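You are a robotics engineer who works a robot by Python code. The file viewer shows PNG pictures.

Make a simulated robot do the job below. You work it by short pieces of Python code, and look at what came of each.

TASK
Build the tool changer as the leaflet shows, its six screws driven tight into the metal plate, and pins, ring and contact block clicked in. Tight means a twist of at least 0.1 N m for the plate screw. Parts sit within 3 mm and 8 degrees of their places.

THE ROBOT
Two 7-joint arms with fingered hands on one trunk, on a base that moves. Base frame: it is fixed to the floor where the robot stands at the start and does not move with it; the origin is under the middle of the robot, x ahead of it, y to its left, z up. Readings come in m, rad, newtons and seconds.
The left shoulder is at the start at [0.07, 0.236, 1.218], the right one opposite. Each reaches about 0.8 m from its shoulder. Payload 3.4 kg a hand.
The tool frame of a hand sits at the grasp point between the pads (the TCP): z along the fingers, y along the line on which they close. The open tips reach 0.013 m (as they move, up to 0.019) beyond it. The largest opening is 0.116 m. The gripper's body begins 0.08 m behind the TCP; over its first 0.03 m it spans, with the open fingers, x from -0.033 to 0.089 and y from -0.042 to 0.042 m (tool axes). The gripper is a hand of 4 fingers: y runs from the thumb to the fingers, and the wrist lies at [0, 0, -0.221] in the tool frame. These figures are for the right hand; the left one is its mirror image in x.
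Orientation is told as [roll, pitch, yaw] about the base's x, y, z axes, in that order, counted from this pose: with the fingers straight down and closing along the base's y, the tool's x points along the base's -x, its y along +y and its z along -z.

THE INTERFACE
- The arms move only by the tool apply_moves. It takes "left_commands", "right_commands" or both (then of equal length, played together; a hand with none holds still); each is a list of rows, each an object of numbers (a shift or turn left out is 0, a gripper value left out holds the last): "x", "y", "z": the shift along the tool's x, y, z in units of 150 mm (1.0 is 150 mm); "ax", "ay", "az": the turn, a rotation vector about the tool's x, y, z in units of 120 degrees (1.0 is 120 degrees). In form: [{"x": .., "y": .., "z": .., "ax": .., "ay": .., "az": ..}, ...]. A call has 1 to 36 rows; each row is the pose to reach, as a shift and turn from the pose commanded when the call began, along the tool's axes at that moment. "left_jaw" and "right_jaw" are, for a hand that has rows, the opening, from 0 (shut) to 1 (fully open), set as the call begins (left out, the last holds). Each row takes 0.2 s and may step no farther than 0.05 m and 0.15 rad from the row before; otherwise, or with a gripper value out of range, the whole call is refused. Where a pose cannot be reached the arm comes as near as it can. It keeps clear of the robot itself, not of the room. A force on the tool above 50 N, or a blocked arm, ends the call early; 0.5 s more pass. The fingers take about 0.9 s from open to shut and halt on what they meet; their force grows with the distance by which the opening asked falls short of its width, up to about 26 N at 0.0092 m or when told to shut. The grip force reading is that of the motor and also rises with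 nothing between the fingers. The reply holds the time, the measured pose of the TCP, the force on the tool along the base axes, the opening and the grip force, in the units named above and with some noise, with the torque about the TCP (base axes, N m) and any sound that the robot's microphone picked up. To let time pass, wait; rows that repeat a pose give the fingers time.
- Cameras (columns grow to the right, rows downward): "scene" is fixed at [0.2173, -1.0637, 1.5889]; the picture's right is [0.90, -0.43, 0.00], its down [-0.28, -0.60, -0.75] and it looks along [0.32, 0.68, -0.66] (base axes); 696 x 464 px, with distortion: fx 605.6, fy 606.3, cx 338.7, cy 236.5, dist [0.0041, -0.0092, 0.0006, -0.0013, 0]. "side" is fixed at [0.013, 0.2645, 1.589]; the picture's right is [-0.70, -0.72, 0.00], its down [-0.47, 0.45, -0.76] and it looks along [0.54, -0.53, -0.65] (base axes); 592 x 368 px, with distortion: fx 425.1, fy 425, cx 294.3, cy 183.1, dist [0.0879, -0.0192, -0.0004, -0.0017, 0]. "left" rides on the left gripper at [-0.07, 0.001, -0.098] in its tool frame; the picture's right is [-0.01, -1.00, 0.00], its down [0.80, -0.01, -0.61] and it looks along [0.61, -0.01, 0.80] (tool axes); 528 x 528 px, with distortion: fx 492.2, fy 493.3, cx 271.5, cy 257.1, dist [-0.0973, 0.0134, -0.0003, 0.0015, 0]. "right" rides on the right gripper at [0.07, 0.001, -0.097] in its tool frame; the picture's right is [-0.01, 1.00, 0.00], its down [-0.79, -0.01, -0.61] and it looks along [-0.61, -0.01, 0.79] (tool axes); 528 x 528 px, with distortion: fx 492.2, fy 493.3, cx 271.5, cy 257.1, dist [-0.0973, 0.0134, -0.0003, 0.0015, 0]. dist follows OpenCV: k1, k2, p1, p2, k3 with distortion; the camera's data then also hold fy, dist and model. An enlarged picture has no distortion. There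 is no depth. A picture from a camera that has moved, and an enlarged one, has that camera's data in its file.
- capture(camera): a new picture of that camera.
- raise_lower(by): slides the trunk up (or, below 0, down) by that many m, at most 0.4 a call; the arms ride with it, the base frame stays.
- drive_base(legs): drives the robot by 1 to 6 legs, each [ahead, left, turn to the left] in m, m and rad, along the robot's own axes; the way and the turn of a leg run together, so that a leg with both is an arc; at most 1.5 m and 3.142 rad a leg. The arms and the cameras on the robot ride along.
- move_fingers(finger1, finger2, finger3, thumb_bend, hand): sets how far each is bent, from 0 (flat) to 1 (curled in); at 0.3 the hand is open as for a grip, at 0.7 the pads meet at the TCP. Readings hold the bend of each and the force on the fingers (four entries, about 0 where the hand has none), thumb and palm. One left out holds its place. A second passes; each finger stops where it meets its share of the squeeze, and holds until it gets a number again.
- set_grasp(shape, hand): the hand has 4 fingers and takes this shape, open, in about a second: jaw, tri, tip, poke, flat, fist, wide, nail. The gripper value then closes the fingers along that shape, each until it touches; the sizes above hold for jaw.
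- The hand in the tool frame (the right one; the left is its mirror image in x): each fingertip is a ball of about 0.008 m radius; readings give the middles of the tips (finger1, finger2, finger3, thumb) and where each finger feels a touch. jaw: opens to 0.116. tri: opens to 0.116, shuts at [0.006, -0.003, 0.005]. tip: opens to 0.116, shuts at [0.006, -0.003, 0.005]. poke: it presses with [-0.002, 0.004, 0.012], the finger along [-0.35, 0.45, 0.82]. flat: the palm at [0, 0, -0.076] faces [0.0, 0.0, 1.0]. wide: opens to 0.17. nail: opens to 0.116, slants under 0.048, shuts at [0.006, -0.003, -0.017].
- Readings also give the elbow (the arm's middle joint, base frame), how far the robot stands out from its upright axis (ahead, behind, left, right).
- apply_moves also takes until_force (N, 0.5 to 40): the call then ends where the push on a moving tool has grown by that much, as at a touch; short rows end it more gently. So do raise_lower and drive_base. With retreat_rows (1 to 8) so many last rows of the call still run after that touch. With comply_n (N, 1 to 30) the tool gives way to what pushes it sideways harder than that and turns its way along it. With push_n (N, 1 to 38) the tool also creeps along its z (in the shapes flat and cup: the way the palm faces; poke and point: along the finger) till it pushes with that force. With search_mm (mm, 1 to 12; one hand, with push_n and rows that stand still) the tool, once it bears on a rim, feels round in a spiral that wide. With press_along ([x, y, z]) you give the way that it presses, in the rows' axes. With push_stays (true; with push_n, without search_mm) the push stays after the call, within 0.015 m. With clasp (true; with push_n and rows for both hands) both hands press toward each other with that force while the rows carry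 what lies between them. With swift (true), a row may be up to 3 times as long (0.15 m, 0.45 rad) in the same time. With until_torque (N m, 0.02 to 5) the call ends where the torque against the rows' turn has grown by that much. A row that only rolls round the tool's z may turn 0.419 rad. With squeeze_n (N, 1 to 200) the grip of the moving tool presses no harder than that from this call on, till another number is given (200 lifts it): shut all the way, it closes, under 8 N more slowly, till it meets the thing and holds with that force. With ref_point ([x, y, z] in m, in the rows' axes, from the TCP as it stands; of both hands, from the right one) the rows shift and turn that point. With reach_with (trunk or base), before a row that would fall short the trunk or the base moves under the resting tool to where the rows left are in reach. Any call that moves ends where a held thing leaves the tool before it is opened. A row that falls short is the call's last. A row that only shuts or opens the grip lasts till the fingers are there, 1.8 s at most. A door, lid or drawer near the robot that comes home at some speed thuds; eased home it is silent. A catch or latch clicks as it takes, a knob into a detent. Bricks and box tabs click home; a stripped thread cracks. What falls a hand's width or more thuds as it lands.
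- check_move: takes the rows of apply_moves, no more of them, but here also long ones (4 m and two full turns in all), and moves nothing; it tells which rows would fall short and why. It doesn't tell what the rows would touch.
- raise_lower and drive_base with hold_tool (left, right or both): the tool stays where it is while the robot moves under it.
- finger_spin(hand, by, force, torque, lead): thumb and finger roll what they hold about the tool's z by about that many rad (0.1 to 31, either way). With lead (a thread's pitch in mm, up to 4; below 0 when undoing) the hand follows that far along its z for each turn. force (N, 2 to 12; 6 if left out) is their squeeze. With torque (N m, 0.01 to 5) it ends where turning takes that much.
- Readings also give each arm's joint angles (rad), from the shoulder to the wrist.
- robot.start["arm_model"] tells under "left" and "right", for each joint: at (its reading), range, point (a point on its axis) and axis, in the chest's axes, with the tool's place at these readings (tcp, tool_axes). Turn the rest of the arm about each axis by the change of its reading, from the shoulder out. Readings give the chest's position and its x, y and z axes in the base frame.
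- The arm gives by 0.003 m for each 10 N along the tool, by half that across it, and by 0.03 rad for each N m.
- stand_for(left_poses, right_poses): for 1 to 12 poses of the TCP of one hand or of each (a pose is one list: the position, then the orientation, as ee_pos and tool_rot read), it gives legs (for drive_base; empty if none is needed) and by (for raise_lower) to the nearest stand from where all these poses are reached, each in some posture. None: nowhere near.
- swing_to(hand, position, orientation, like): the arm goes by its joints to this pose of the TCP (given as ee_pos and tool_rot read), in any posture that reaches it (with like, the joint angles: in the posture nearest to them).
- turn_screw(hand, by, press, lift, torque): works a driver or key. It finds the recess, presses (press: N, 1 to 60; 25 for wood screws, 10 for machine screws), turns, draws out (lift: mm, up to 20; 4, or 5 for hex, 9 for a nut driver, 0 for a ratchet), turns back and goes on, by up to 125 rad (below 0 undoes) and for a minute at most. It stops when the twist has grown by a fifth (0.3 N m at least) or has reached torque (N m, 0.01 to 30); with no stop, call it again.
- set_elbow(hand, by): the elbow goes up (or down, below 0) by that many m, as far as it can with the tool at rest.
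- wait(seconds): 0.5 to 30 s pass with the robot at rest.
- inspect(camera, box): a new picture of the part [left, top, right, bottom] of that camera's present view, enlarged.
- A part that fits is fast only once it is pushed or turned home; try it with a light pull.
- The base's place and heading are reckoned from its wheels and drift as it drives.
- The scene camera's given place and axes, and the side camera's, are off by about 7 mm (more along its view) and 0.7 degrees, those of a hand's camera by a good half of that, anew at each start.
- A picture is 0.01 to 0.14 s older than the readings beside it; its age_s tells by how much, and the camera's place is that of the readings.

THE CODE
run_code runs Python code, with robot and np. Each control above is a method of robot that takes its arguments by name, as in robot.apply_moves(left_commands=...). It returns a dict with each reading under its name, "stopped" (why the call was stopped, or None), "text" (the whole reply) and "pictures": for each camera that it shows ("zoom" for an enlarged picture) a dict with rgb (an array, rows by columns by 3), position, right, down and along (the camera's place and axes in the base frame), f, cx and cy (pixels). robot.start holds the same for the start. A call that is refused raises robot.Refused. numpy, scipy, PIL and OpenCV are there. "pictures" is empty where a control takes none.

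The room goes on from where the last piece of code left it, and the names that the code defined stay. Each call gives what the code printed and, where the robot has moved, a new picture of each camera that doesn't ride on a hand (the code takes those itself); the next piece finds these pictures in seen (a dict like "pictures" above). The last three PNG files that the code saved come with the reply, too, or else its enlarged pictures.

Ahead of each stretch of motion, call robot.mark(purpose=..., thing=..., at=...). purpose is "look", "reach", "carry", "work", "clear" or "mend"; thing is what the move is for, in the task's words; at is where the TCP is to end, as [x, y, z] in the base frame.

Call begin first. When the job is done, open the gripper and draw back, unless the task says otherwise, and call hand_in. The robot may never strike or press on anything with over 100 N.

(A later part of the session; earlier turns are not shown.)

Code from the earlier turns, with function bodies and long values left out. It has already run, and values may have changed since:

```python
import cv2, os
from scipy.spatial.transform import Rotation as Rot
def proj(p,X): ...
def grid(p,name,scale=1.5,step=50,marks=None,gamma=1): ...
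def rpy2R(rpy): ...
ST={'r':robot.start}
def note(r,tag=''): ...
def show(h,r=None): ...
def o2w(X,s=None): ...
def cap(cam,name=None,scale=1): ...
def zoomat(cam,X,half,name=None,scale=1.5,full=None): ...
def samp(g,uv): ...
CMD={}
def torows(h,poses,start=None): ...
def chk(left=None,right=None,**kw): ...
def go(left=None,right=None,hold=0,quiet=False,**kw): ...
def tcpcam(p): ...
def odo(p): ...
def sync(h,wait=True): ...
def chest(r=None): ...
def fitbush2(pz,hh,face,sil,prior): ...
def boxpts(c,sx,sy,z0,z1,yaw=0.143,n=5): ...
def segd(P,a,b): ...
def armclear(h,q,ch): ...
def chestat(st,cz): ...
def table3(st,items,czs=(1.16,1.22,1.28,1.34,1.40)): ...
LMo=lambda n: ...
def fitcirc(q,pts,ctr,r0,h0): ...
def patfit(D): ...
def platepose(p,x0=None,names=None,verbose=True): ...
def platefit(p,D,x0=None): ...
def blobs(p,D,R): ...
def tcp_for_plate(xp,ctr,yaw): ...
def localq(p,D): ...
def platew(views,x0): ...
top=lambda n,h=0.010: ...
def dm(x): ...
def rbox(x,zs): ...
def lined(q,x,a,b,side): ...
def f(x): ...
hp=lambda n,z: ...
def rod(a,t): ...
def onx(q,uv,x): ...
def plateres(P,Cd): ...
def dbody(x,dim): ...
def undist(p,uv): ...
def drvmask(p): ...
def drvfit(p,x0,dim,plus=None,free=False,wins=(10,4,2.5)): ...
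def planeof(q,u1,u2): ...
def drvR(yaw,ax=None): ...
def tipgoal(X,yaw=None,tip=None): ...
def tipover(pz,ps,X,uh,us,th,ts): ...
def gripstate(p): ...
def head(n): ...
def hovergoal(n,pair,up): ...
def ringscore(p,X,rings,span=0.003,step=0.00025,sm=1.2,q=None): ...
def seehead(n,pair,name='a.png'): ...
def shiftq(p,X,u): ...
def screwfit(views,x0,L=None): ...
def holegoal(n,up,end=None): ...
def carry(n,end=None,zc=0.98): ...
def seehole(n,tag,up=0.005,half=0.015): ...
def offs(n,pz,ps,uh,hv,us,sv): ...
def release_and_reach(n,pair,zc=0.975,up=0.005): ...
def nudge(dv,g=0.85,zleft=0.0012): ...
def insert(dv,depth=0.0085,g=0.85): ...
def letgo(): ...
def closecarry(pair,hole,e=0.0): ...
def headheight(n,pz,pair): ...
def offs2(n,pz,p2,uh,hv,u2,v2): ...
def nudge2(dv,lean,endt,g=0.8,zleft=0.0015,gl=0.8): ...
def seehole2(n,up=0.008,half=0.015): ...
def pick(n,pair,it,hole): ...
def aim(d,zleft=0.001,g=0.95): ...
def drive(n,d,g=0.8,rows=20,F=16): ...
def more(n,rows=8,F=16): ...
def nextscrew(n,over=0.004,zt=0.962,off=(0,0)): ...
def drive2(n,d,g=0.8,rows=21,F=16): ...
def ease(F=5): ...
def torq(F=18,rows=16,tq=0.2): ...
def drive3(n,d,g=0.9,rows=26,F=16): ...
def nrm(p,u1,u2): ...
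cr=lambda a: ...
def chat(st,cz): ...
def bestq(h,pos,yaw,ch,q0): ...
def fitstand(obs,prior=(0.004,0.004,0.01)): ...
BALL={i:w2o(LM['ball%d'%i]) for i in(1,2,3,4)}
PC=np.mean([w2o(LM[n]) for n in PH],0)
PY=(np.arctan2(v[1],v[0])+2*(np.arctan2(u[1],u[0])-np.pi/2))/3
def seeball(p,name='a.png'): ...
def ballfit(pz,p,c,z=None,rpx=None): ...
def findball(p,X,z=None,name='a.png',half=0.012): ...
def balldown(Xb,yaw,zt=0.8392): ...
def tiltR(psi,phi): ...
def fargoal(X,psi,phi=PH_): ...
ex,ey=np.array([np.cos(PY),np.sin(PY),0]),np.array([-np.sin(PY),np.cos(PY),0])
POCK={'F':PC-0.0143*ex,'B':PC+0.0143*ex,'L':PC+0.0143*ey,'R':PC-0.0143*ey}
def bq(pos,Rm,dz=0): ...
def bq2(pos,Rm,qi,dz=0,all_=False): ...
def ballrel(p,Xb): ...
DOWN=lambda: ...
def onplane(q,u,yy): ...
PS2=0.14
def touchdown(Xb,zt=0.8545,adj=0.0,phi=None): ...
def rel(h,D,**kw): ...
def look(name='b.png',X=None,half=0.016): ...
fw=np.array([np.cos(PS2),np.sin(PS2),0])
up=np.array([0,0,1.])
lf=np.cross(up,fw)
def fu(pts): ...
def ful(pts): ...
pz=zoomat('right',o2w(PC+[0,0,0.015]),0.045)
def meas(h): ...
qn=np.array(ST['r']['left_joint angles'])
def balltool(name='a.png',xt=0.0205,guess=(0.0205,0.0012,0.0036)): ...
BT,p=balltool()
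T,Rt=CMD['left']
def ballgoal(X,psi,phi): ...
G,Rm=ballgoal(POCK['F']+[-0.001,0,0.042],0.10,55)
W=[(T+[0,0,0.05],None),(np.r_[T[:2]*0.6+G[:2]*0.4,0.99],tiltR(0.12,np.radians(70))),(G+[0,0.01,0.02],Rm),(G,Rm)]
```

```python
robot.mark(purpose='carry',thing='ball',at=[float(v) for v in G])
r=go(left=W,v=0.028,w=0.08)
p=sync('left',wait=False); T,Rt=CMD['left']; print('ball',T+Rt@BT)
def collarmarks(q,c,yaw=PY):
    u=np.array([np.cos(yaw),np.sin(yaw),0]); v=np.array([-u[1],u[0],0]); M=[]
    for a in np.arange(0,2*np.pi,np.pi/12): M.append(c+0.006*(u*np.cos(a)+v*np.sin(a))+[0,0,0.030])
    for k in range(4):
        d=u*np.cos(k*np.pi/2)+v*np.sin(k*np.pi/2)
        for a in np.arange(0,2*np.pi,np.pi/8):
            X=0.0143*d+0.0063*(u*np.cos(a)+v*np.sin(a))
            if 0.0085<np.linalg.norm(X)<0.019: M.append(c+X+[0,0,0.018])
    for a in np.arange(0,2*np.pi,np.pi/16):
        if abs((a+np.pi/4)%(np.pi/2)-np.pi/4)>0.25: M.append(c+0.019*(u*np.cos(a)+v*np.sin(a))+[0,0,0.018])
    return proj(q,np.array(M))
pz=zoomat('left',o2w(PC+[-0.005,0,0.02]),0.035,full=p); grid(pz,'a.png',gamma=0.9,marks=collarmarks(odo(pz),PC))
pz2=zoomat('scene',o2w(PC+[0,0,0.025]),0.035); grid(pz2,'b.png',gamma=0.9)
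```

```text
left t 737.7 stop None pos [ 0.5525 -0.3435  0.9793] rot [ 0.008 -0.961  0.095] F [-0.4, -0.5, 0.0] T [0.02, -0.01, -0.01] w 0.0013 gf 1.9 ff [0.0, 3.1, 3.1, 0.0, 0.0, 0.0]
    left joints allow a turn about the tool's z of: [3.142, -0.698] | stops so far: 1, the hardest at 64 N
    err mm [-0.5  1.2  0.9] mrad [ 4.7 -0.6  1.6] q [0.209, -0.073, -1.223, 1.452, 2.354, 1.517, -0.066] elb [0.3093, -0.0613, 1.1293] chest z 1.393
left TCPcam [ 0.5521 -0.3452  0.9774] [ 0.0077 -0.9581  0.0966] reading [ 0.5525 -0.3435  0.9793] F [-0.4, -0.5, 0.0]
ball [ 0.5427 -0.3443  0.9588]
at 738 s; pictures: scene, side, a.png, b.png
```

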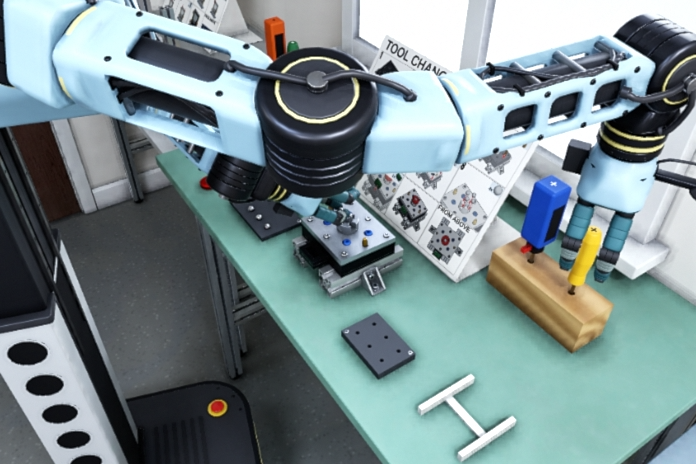

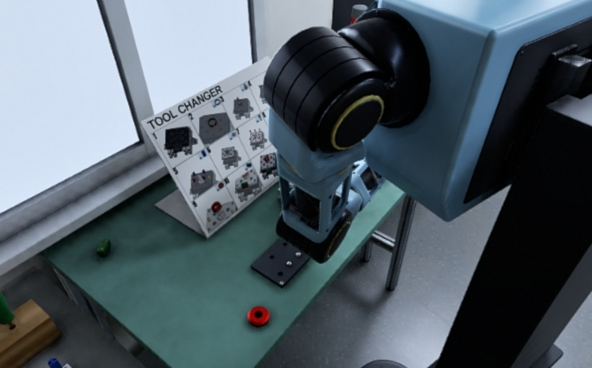

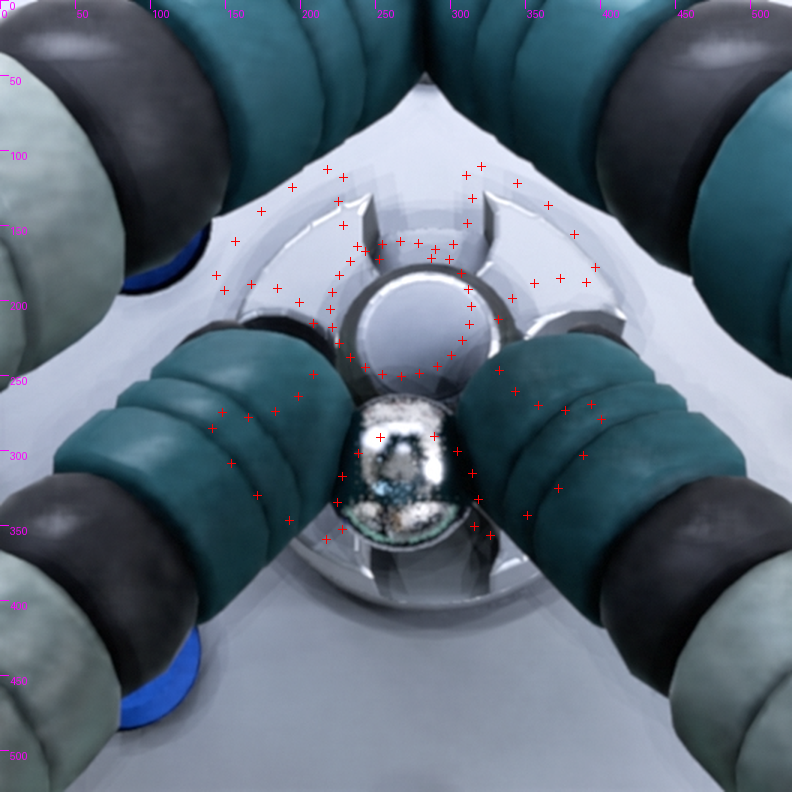

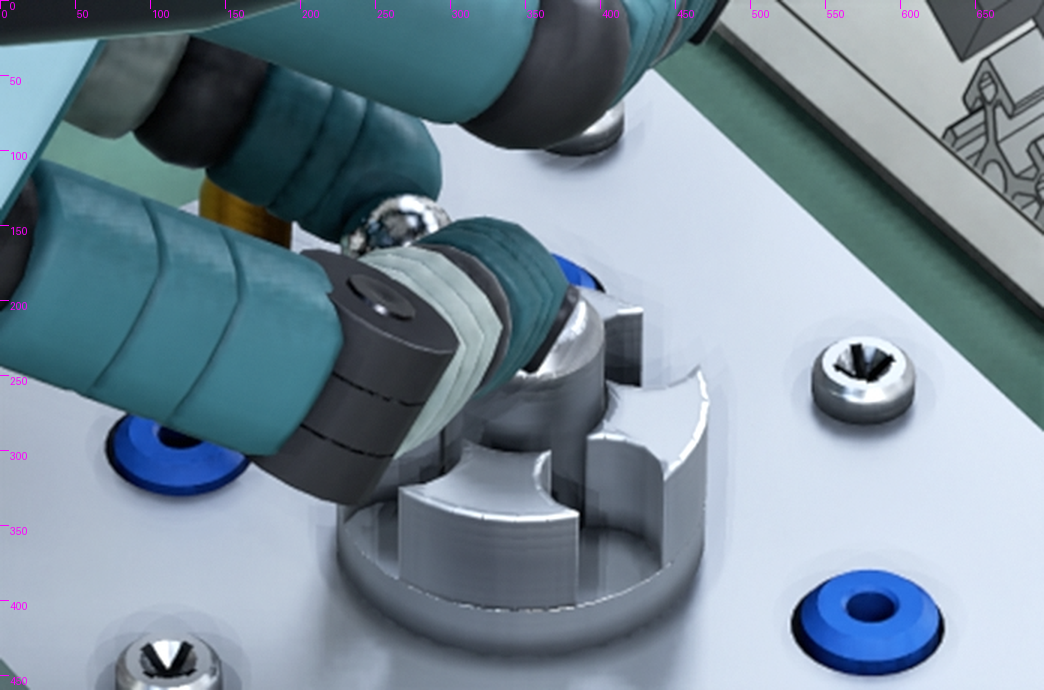

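```python
from scipy.optimize import least_squares
def collarpts(n=1):
    M=[];N=[]
    for a in np.arange(0,2*np.pi,np.pi/24): d=np.array([np.cos(a),np.sin(a),0]); M.append(0.0061*d+[0,0,0.030]); N.append(d)
    for k in range(4):
        c=0.0143*np.array([np.cos(k*np.pi/2),np.sin(k*np.pi/2),0])
        for a in np.arange(0,2*np.pi,np.pi/20):
            d=np.array([np.cos(a),np.sin(a),0]); X=c+0.0065*d
            if 0.0105<np.linalg.norm(X)<0.0183: M.append(X+[0,0,0.018]); N.append(d)
    for a in np.arange(0,2*np.pi,np.pi/60):
        if abs((a+np.pi/4)%(np.pi/2)-np.pi/4)>0.29: d=np.array([np.cos(a),np.sin(a),0]); M.append(0.0188*d+[0,0,0.018]); N.append(d)
    return np.array(M),np.array(N)
CM,CN=collarpts()
def fitcollar(p,c0,yaw0=PY,name='a.png',span=0.005,fitz=False):
    pz=zoomat(p['cam'],o2w(c0+[0,0,0.02]),0.028,full=p); q=odo(pz); im=pz['rgb'].astype(np.float32)
    g=cv2.GaussianBlur(im.mean(2),(0,0),1.2); gx=cv2.Sobel(g,cv2.CV_32F,1,0); gy=cv2.Sobel(g,cv2.CV_32F,0,1)
    teal=((im[...,1]-im[...,0])>14)&((im[...,2]-im[...,1])<22); ok=1-cv2.dilate(cv2.morphologyEx(teal.astype(np.uint8),cv2.MORPH_OPEN,np.ones((5,5))),np.ones((11,11))).astype(np.float32)
    def pts(x): Rz=Rot.from_rotvec([0,0,yaw0+x[2]]).as_matrix(); c=c0+[x[0],x[1],x[3]]; return c+CM@Rz.T,CN@Rz.T
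    def sc(x):
        X,N=pts(x); A=proj(q,X); D=proj(q,X+N*3e-4)-A; D/=np.linalg.norm(D,axis=1)[:,None]; w=samp(ok,A)
        return (w*np.sqrt(np.abs(samp(gx,A)*D[:,0]+samp(gy,A)*D[:,1]))).sum()/(w.sum()+5)
    S=sorted([(sc([i,j,0,0]),i,j) for i in np.arange(-span,span+1e-9,0.00025) for j in np.arange(-span,span+1e-9,0.00025)])[::-1]
    x=np.array([S[0][1],S[0][2],0,0.]); from scipy.optimize import minimize
    s=np.array([3e-4,3e-4,0.02,2e-3 if fitz else 0]); o=minimize(lambda u:-sc(x+u*s),np.zeros(4),method='Nelder-Mead',options=dict(initial_simplex=np.r_[np.zeros((1,4)),np.eye(4)],xatol=0.02,fatol=1e-3)); x=x+o.x*s
    grid(pz,name,gamma=0.9,marks=proj(q,pts(x)[0])[::3]); c=c0+[x[0],x[1],x[3]]
    print('collar',np.round(c,4),'shift mm',np.round((c-c0)*1e3,2),'yaw',round(yaw0+x[2],3),'score',round(-o.fun,2)); return c,yaw0+x[2]
c1,y1=fitcollar(p,PC); c2,y2=fitcollar(p,PC,name='b.png',fitz=True)
b2,_=balltool('c.png')
```

```text
collar [ 0.5561 -0.3445  0.9178] shift mm [-2.8  -2.55  0.  ] yaw 0.12 score 9.13
collar [ 0.5565 -0.3444  0.9166] shift mm [-2.4  -2.44 -1.26] yaw 0.119 score 9.77
ball [ 0.5427 -0.3446  0.9585] in tool [20.7  1.5  3.3]
ball in tool [20.5   1.51  3.  ]
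at 738 s; pictures: a.png, b.png, c.png
```

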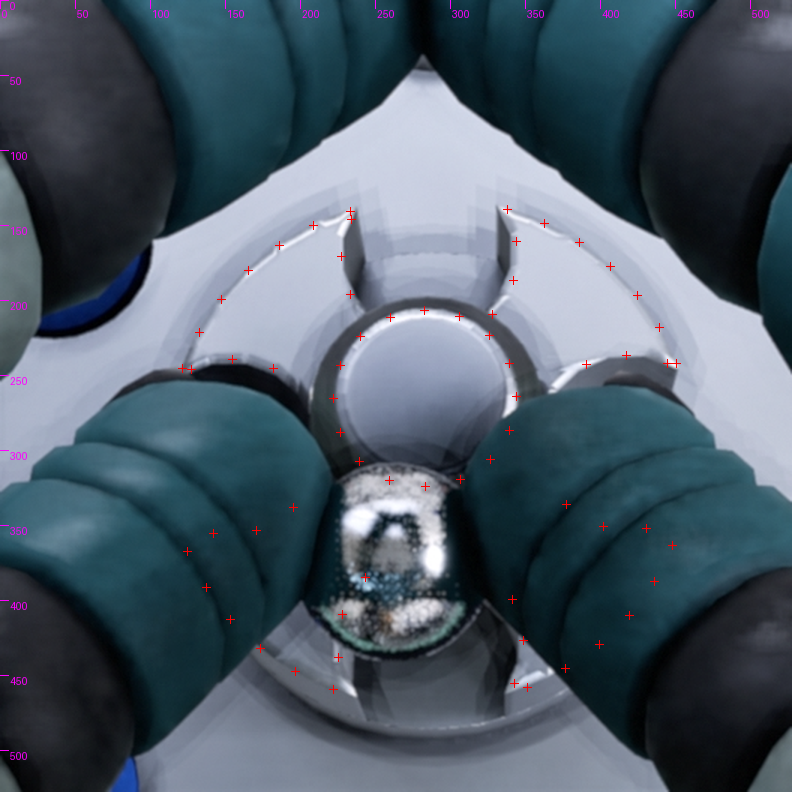

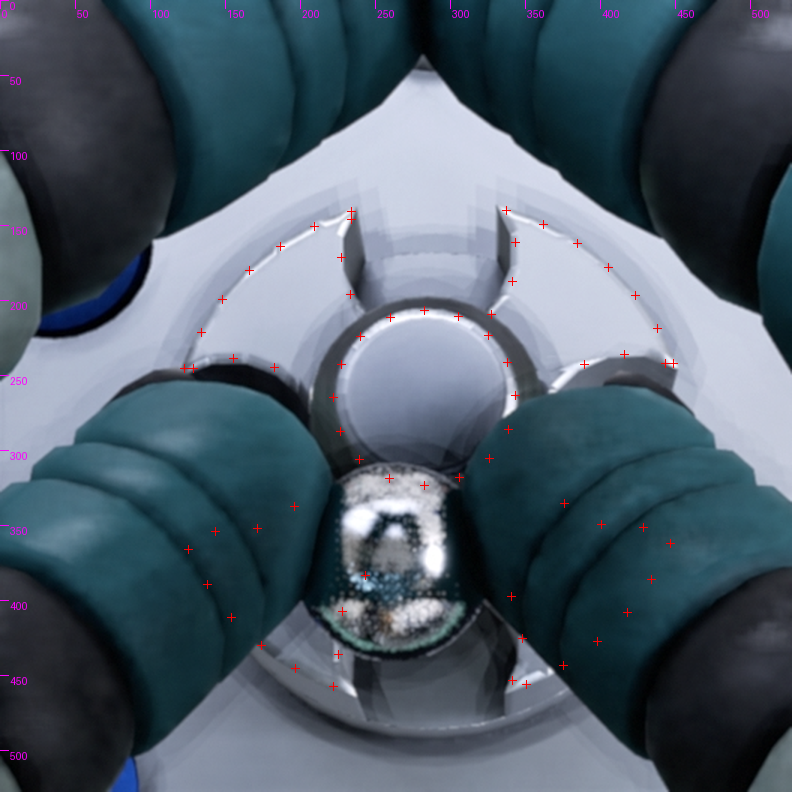

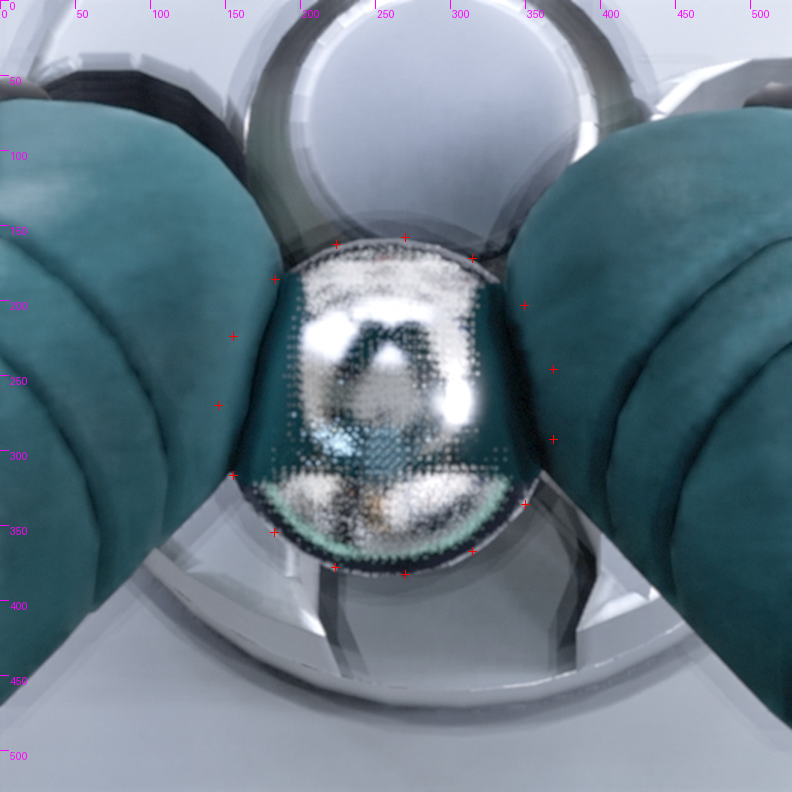

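```python
def pocket(c,yaw,k,r=0.0145):
    a=yaw+{'B':0,'L':np.pi/2,'F':np.pi,'R':-np.pi/2}[k]; return c+r*np.array([np.cos(a),np.sin(a),0])
def lowerball(c,yaw,k,BT,zt=0.0262):
    T,Rt=CMD['left']; B0=T+Rt@BT; X=pocket(c,yaw,k,0.0147); G=X+[0,0,zt]-Rt@BT; print('move',np.round((G-T)*1e3,1))
    robot.mark(purpose='carry',thing='ball',at=[float(v) for v in G]); dz=T[2]-G[2]
    PS=[(G+(T-G)*[0.3,0.3,0.8],Rt),(G+[0,0,dz*0.5],Rt),(G+[0,0,dz*0.25],Rt),(G+[0,0,0.0015],Rt),(G,Rt)]
    r=note(robot.apply_moves(left_commands=torows('left',PS),until_force=2)); CMD['left']=None; show('left'); print(r.get('left_touch'))
def ballcheck(c,yaw,k,BT):
    p=cap('left'); T,Rt=tcpcam(p); c2,y2=fitcollar(p,c,yaw,name='a.png',span=0.003); X=pocket(c2,yaw,k,0.0143); v=T+Rt@BT-X; e=(X-c2)/0.0143
    print('ball from pocket: outward %.2f sideways(ccw) %.2f height %.1f'%(v@e*1e3,v@np.cross([0,0,1],e)*1e3,v[2]*1e3)); return c2,v
BT=(BT+b2)/2; cF=np.array([0.5564,-0.3444,0.917]); PY=0.122
lowerball(cF,PY,'F',BT); c3,v=ballcheck(cF,PY,'F',BT)
pz2=zoomat('scene',o2w(PC+[0,0,0.02]),0.03); grid(pz2,'b.png',gamma=0.9)
```

```text
move [ -0.8  -1.8 -15.6]
left t 739.0 stop None pos [ 0.5527 -0.3455  0.9656] rot [ 0.006 -0.959  0.097] F [1.4, 0.6, -0.3] T [-0.01, -0.03, 0.01] w 0.0013 gf 2.1 ff [0.1, 3.0, 3.2, 0.1, 0.1, 0.0]
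    left joints allow a turn about the tool's z of: [3.316, -0.524] | stops so far: 1, the hardest at 64 N
[None, [0.0201, 0.0071, 0.005], [0.0197, -0.0044, 0.0056], None]
collar [ 0.5569 -0.3427  0.917 ] shift mm [0.55 1.68 0.  ] yaw 0.112 score 10.51
ball from pocket: outward 0.44 sideways(ccw) -0.32 height 28.5
at 739 s; pictures: scene, side, a.png, b.png
```

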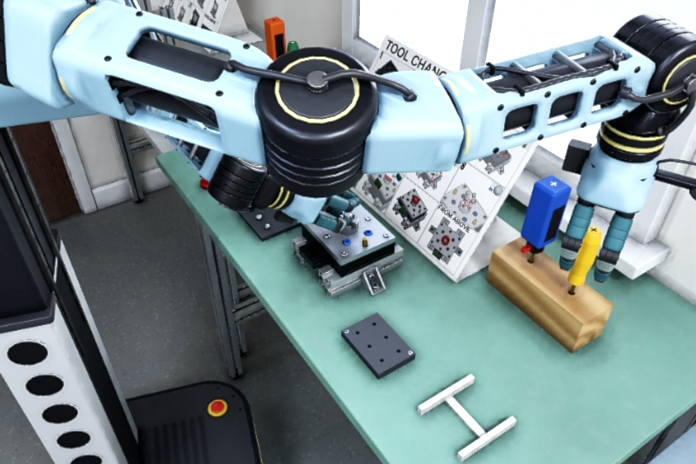

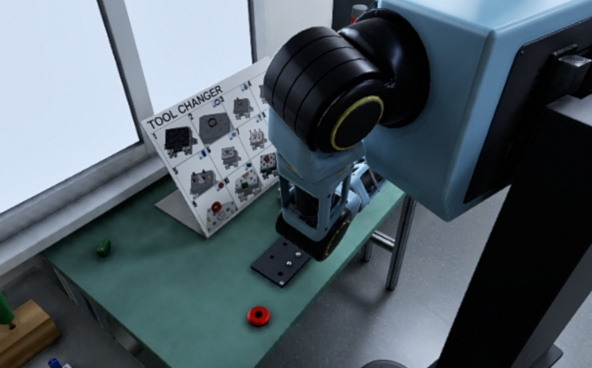

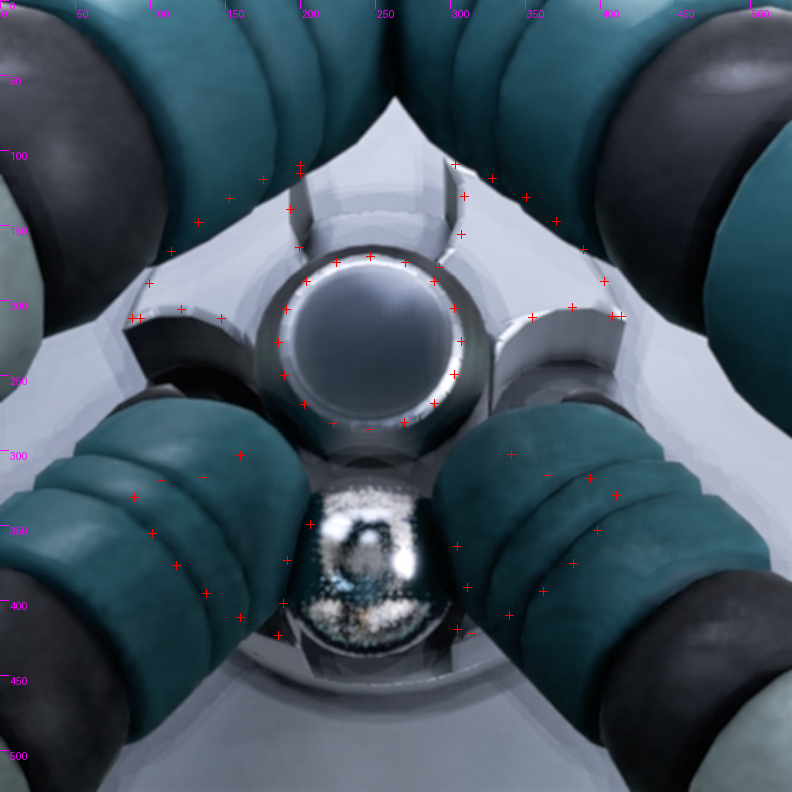

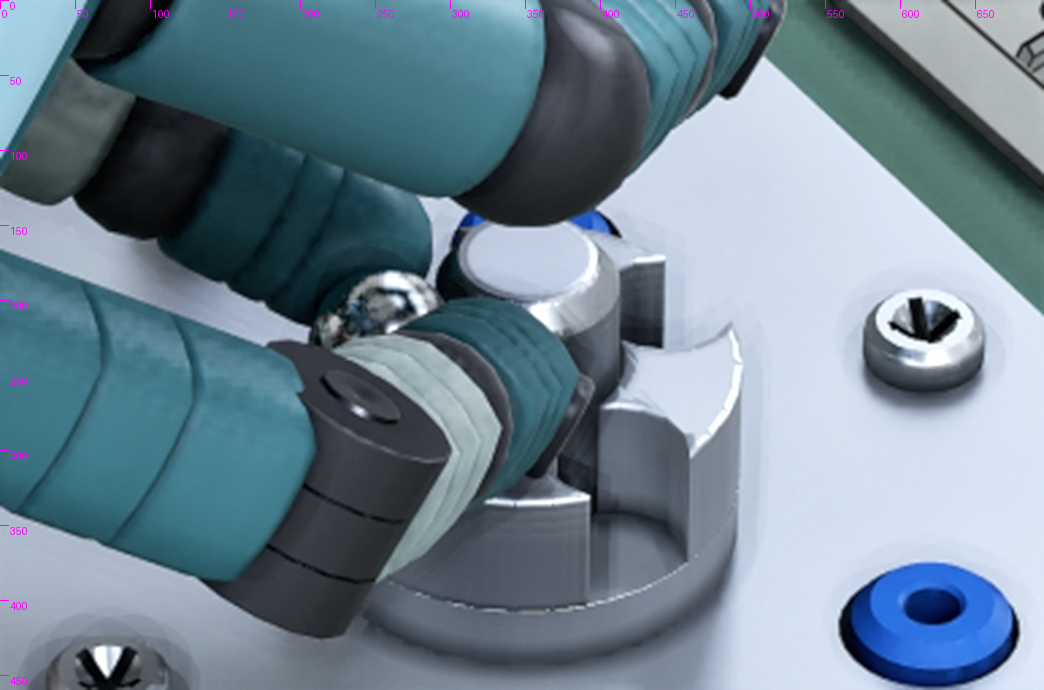

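```python
def release(dxy=(0,0,0),dz=0.0012):
    d=np.array(dxy,float)-[0,0,dz]; rel('left',[d*0.6,d],left_jaw=0,squeeze_n=1)
    robot.mark(purpose='clear',thing='ball',at=[float(v) for v in ST['r']['left_ee_pos']])
    return rel('left',[[0,0,0]],left_jaw=0.17)
r=release(0.0005*ex); print(r['text'][-300:])
p=cap('left'); pz=zoomat('left',o2w(PC+[-0.008,0,0.02]),0.03,full=p); grid(pz,'a.png',gamma=0.9)
pz2=zoomat('scene',o2w(PC+[0,0,0.02]),0.04); grid(pz2,'b.png',gamma=0.9)
```

```text
left t 739.9 stop None pos [ 0.5522 -0.3442  0.9638] rot [ 0.006 -0.959  0.097] F [-0.5, -0.9, 0.6] T [0.03, 0.02, 0.01] w 0.0013 gf 0.9 ff [0.1, 0.1, 0.1, 0.1, 0.0, 0.1]
    left joints allow a turn about the tool's z of: [3.316, -0.524] | stops so far: 1, the hardest at 64 N
   tips [[0.0197, 0.008, 0.0047], [0.0185, -0.007, 0.0043]] touch None
left t 740.9 stop None pos [ 0.5525 -0.3442  0.9634] rot [ 0.008 -0.959  0.095] F [-0.2, 0.1, 0.1] T [-0.01, 0.01, -0.01] w 0.0201 gf 0.0 ff [0.0, 0.0, 0.0, 0.0, 0.1, 0.0]
    left joints allow a turn about the tool's z of: [3.316, -0.524] | stops so far: 1, the hardest at 64 N
   tips [[0.0192, 0.0178, 0.0058], [0.0191, -0.0187, 0.004]] touch None
runk travel left (down, up): [-0.899, 0.041]
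robot x, y, heading: [0.1428, -0.2258, -0.169]
stands out: [0.672, 0.263, 0.29, 0.485]
chest position: [0.1465, -0.2309, 1.393]
chest axes: [[0.9869, -0.1614, -0.0025], [0.1614, 0.9869, 0.0017], [0.0022, -0.0021, 1.0]]
stops so far: 1, the hardest at 64 N
at 741 s; pictures: scene, side, a.png, b.png
```

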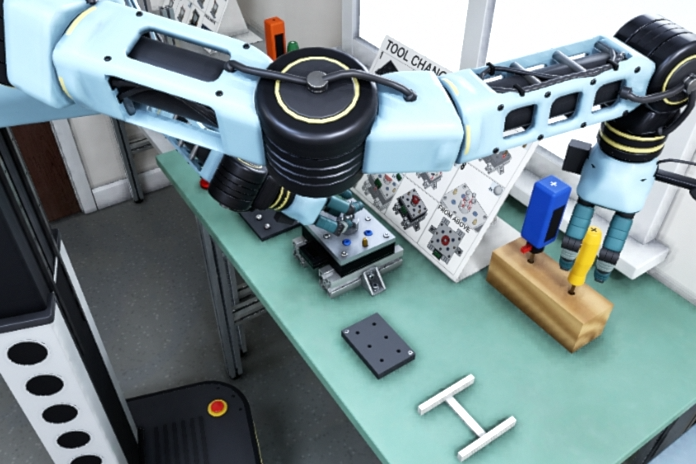

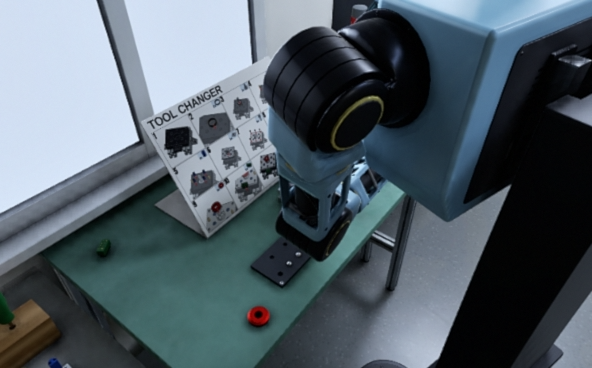

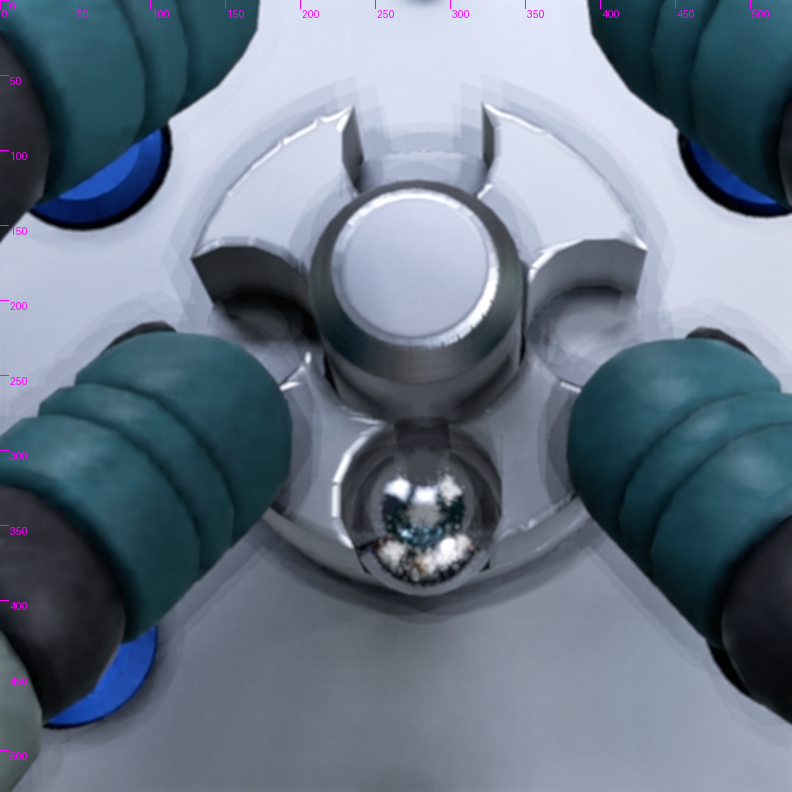

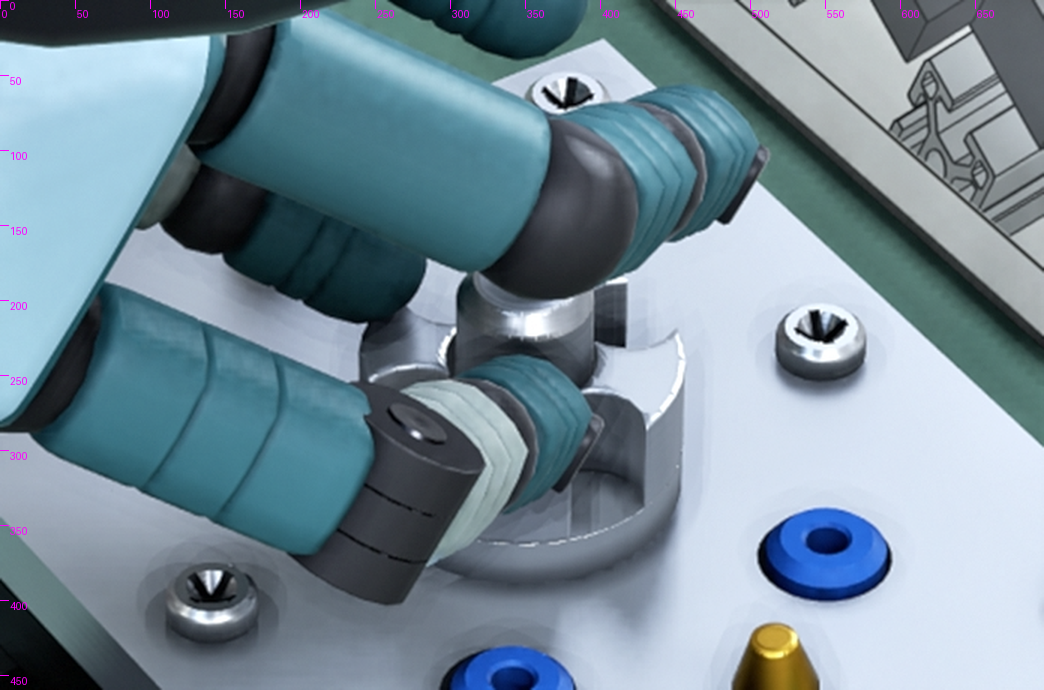

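```python
PHR=np.radians(78)
def tohover(k,pre):
    X=BALL[k] if k in BALL else None
    G,Rm=fargoal(np.array(X)-0.014*fw+[0,0,0.024],PS2,PHR)
    W=pre+[(G+[0.005,-0.01,0.05],Rm),(G,Rm)]
    return G,W
print(BALL)
CMD['left']=tcpcam(p); T,Rt=CMD['left']
G,W=tohover(2,[(T+[-0.008,0,0.03],None),(np.array([0.49,-0.24,0.985]),tiltR(0.13,np.radians(68)))])
chk(left=W,v=0.04,w=0.1)
robot.mark(purpose='reach',thing='ball',at=[float(v) for v in G])
r=go(left=W,v=0.04,w=0.1)
p=sync('left',wait=False); X2,pz=findball(p,np.array(BALL[2]),z=0.8505,name='a.png'); v,_,_=ballrel(p,X2)
```

```text
{1: array([ 0.4428, -0.1079,  0.8506]), 2: array([ 0.4473, -0.1396,  0.8504]), 3: array([ 0.4519, -0.1715,  0.8504]), 4: array([ 0.4563, -0.2033,  0.8506])}
10 rows: every row is in reach
left fingertips at the last pose, as now bent (base frame): [[0.439, -0.124, 0.913], [0.431, -0.124, 0.876], [0.435, -0.16, 0.876], [0.443, -0.159, 0.913]]
left t 743.5 stop None pos [ 0.4324 -0.1415  0.8964] rot [-0.021 -1.362  0.156] F [-0.2, 0.2, -0.5] T [0.02, 0.0, -0.03] w 0.0202 gf 0.0 ff [0.0, 0.0, 0.0, 0.1, 0.1, 0.0]
    left joints allow a turn about the tool's z of: [3.84, -2.269] | stops so far: 1, the hardest at 64 N
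    err mm [0.3 0.2 2.6] mrad [-4.2 -1.3 -4.5] q [-0.065, 0.375, -1.506, 1.384, 1.84, 1.677, 0.614] elb [0.2498, 0.0698, 1.1297] chest z 1.3929
left TCPcam [ 0.4313 -0.1421  0.8939] [-0.0213 -1.3626  0.1584] reading [ 0.4324 -0.1415  0.8964] F [-0.2, 0.2, -0.5]
ball [ 0.444  -0.141   0.8505] in tool [39.8 -0.4 21.3]
ball from the pair: ahead 11.34 left -0.48 up -23.97
at 744 s; pictures: scene, side, a.png
```

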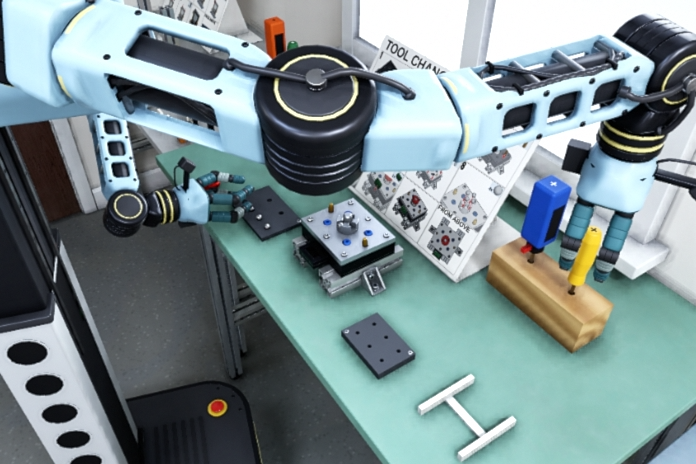

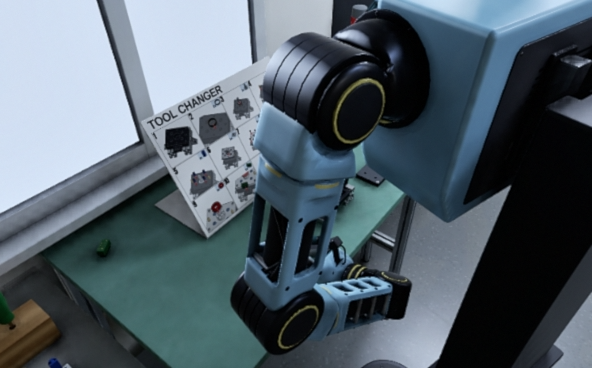

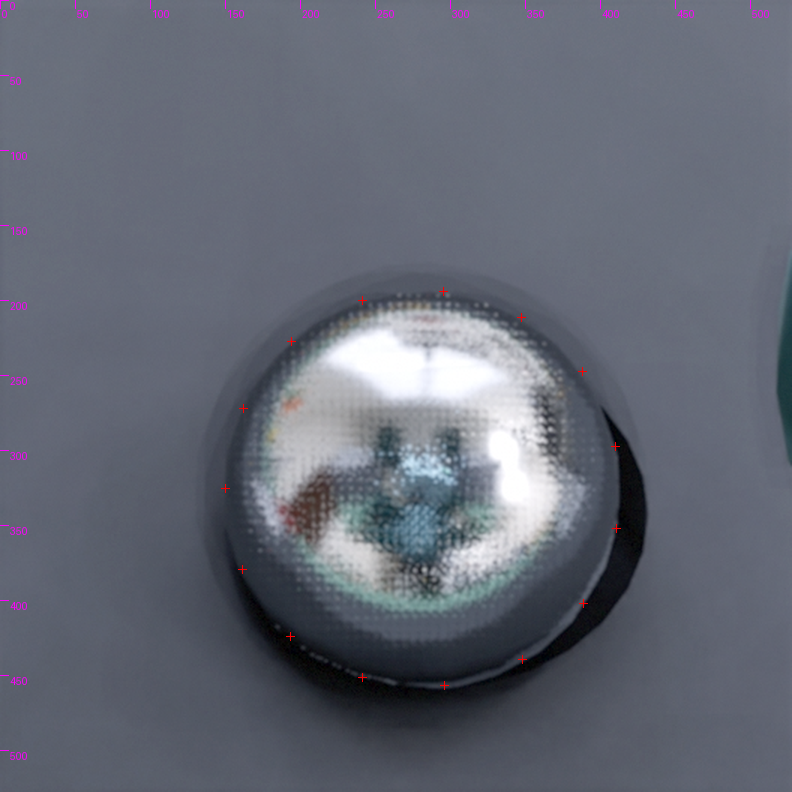

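```python
def behind(v,side=0.0006):
    T,Rt=CMD['left']; d=v-0.012*fw-side*lf; dz=-(v[2]+0.0055); d[2]=0
    robot.mark(purpose='reach',thing='ball',at=[float(a) for a in T+d-[0,0,dz]])
    return rel('left',[d*0.6-up*dz*0.25,d-up*dz*0.55,d-up*(dz-0.003),d-up*(dz-0.001),d-up*(dz+0.001),d-up*(dz+0.003)],left_jaw=0,squeeze_n=2.5,until_force=1.5)
r=behind(v-0.0006*lf)
p1,pz1=look('b.png')
pz=zoomat('scene',o2w(X2),0.03); grid(pz,'c.png',gamma=0.8)
```

```text
left t 745.6 stop stopped in row 6 (left hand): the force on the tool changed by as much as was asked; the commanded pose now lies on the row's line, as far along as the tool got pos [ 0.4322 -0.1439  0.8747] rot [-0.016 -1.362  0.155] F [0.9, 0.1, 2.9] T [0.04, -0.03, -0.02] w 0.0 gf 2.9 ff [0.0, 0.0, 0.0, 0.1, 0.0, 0.0]
    left joints allow a turn about the tool's z of: [3.84, -2.269] | stops so far: 1, the hardest at 64 N | stopped in row 6 (left hand): the force on the tool changed by as much as was asked; the commanded pose now lies on the row's line, as far along as the tool got
   tips [[0.0195, 0.0053, 0.0049], [0.0181, -0.0074, 0.0049]] touch None
pair at [ 0.4336 -0.1437  0.8527]
at 746 s; pictures: scene, side, b.png, c.png
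```

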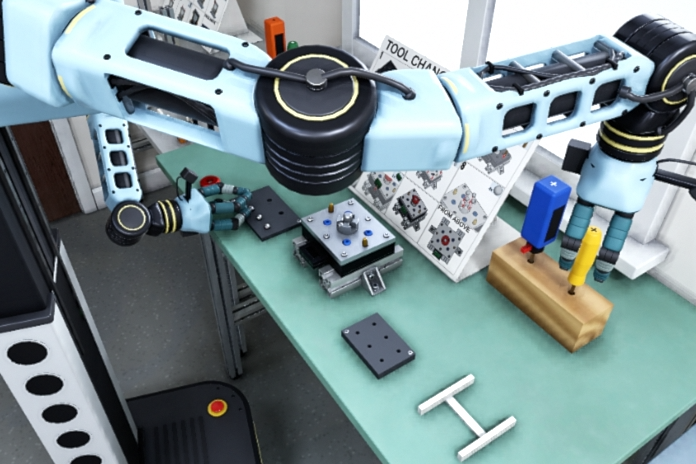

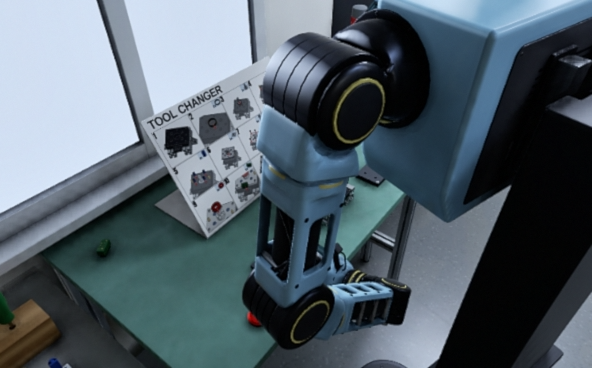

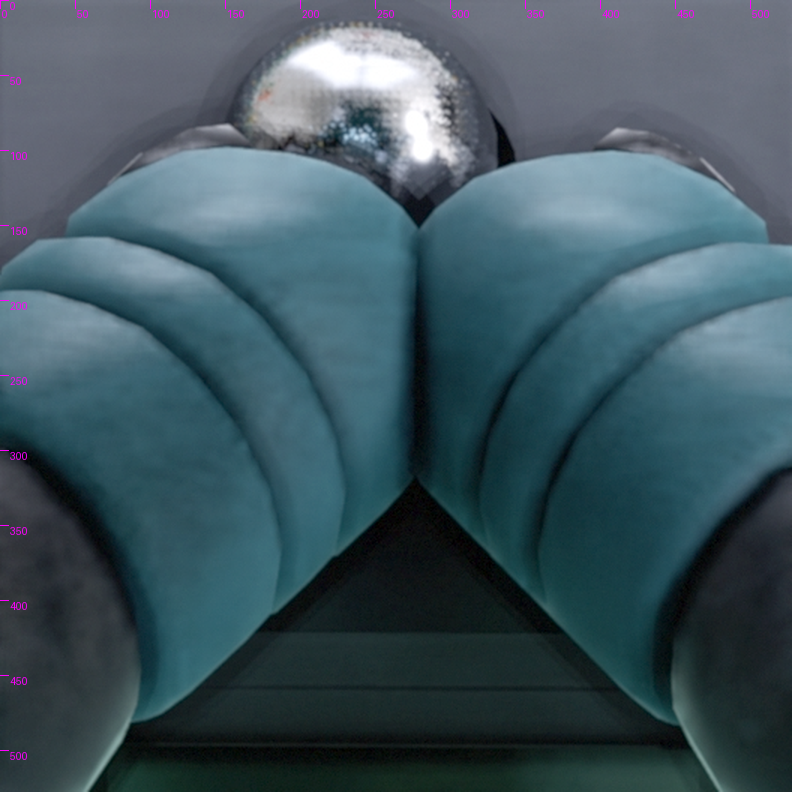

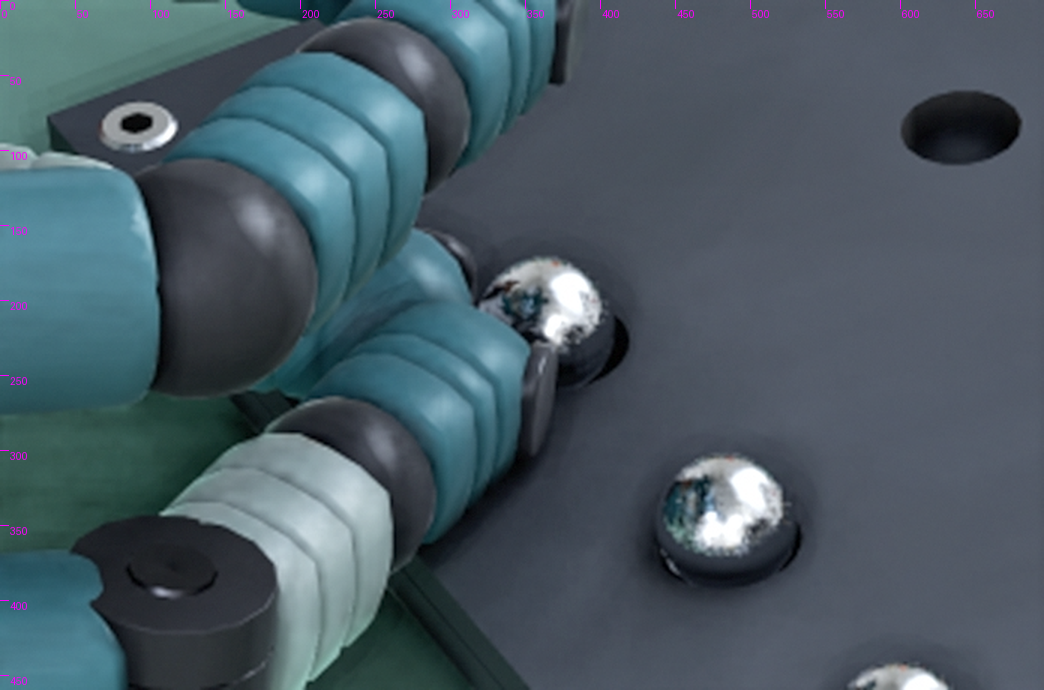

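```python
robot.mark(purpose='work',thing='ball',at=[0.4385,-0.1413,0.875])
r=rel('left',ful([(1.5,0.3,1.3),(3,0.3,1.8),(4.5,0.3,1.8),(6,0.3,1.8),(7.5,0.3,1.8),(9,0.3,1.8)]),until_force=2.5)
p1,pz1=look('b.png')
pz=zoomat('scene',o2w(X2),0.03); grid(pz,'c.png',gamma=0.8)
```

```text
left t 747.4 stop stopped in row 6 (left hand): the force on the tool changed by as much as was asked; the commanded pose now lies on the row's line, as far along as the tool got pos [ 0.4364 -0.1408  0.8751] rot [-0.017 -1.358  0.156] F [-2.1, -0.3, 0.6] T [0.0, 0.04, -0.01] w 0.0 gf 2.6 ff [0.1, 0.1, 0.1, 0.0, 0.0, 0.0]
    left joints allow a turn about the tool's z of: [3.84, -2.269] | stops so far: 1, the hardest at 64 N | stopped in row 6 (left hand): the force on the tool changed by as much as was asked; the commanded pose now lies on the row's line, as far along as the tool got
   tips [[0.0195, 0.0053, 0.0049], [0.0196, -0.0085, 0.0052]] touch None
pair at [ 0.4397 -0.1411  0.8551]
at 747 s; pictures: scene, side, b.png, c.png
```

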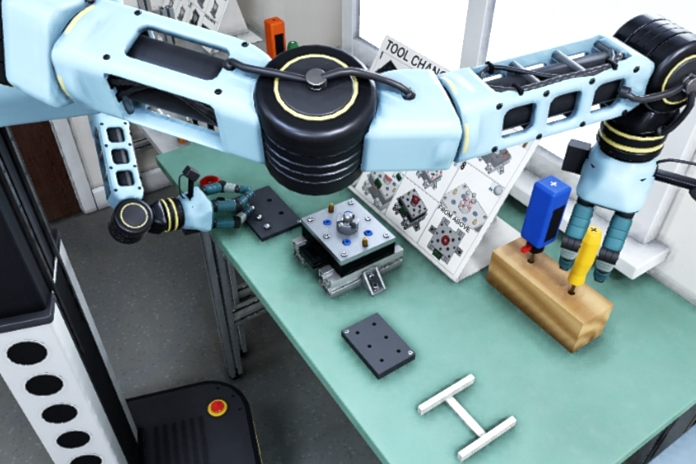

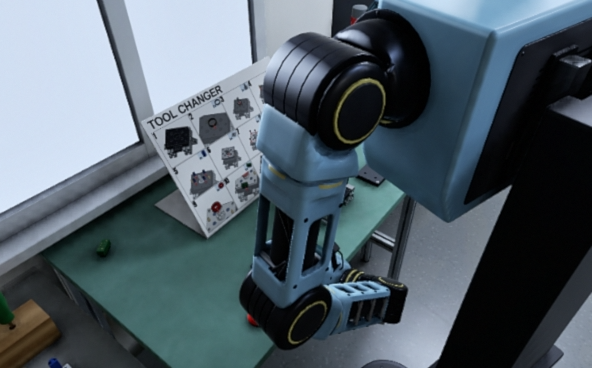

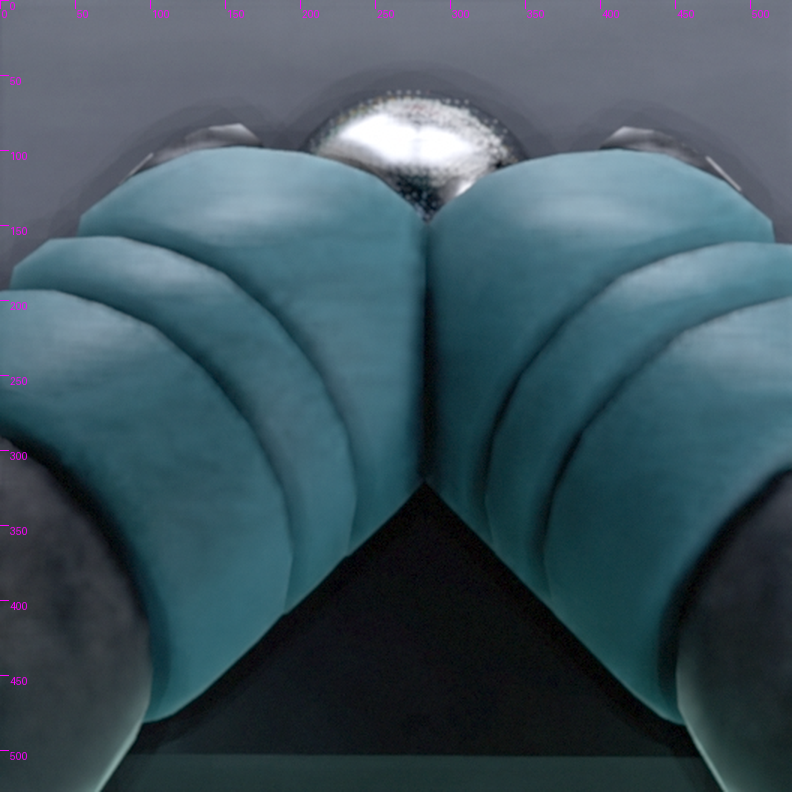

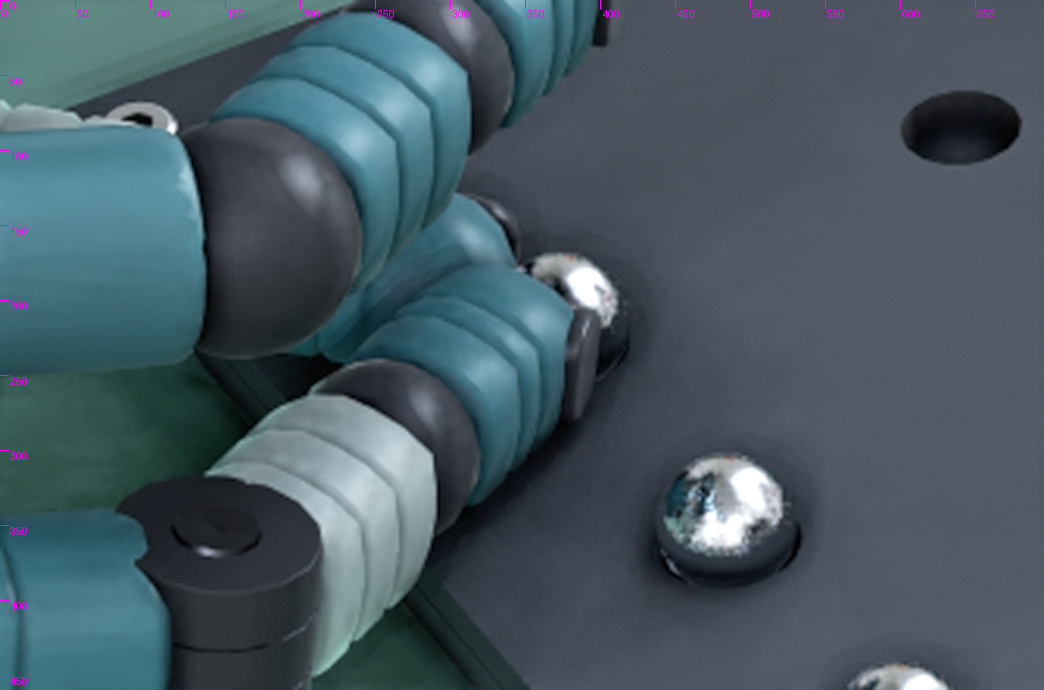

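```python
r=note(robot.wait(seconds=0.5)); show('left'); print(r['left_fingertips'],r.get('left_touch'),r['left_bend'])
```

```text
left t 747.9 stop None pos [ 0.4363 -0.1408  0.8751] rot [-0.017 -1.36   0.156] F [-1.8, 1.0, 1.2] T [-0.05, 0.02, -0.01] w 0.0 gf 2.2 ff [0.0, 0.0, 0.0, 0.0, 0.0, 0.0]
    stops so far: 1, the hardest at 64 N
[[-0.0189, 0.0058, 0.0059], [0.0195, 0.0053, 0.0049], [0.0196, -0.0085, 0.0052], [-0.0195, -0.0064, 0.0049]] None [0.71, 0.71, 0.7, 0.7]
at 748 s; pictures: scene, side
```

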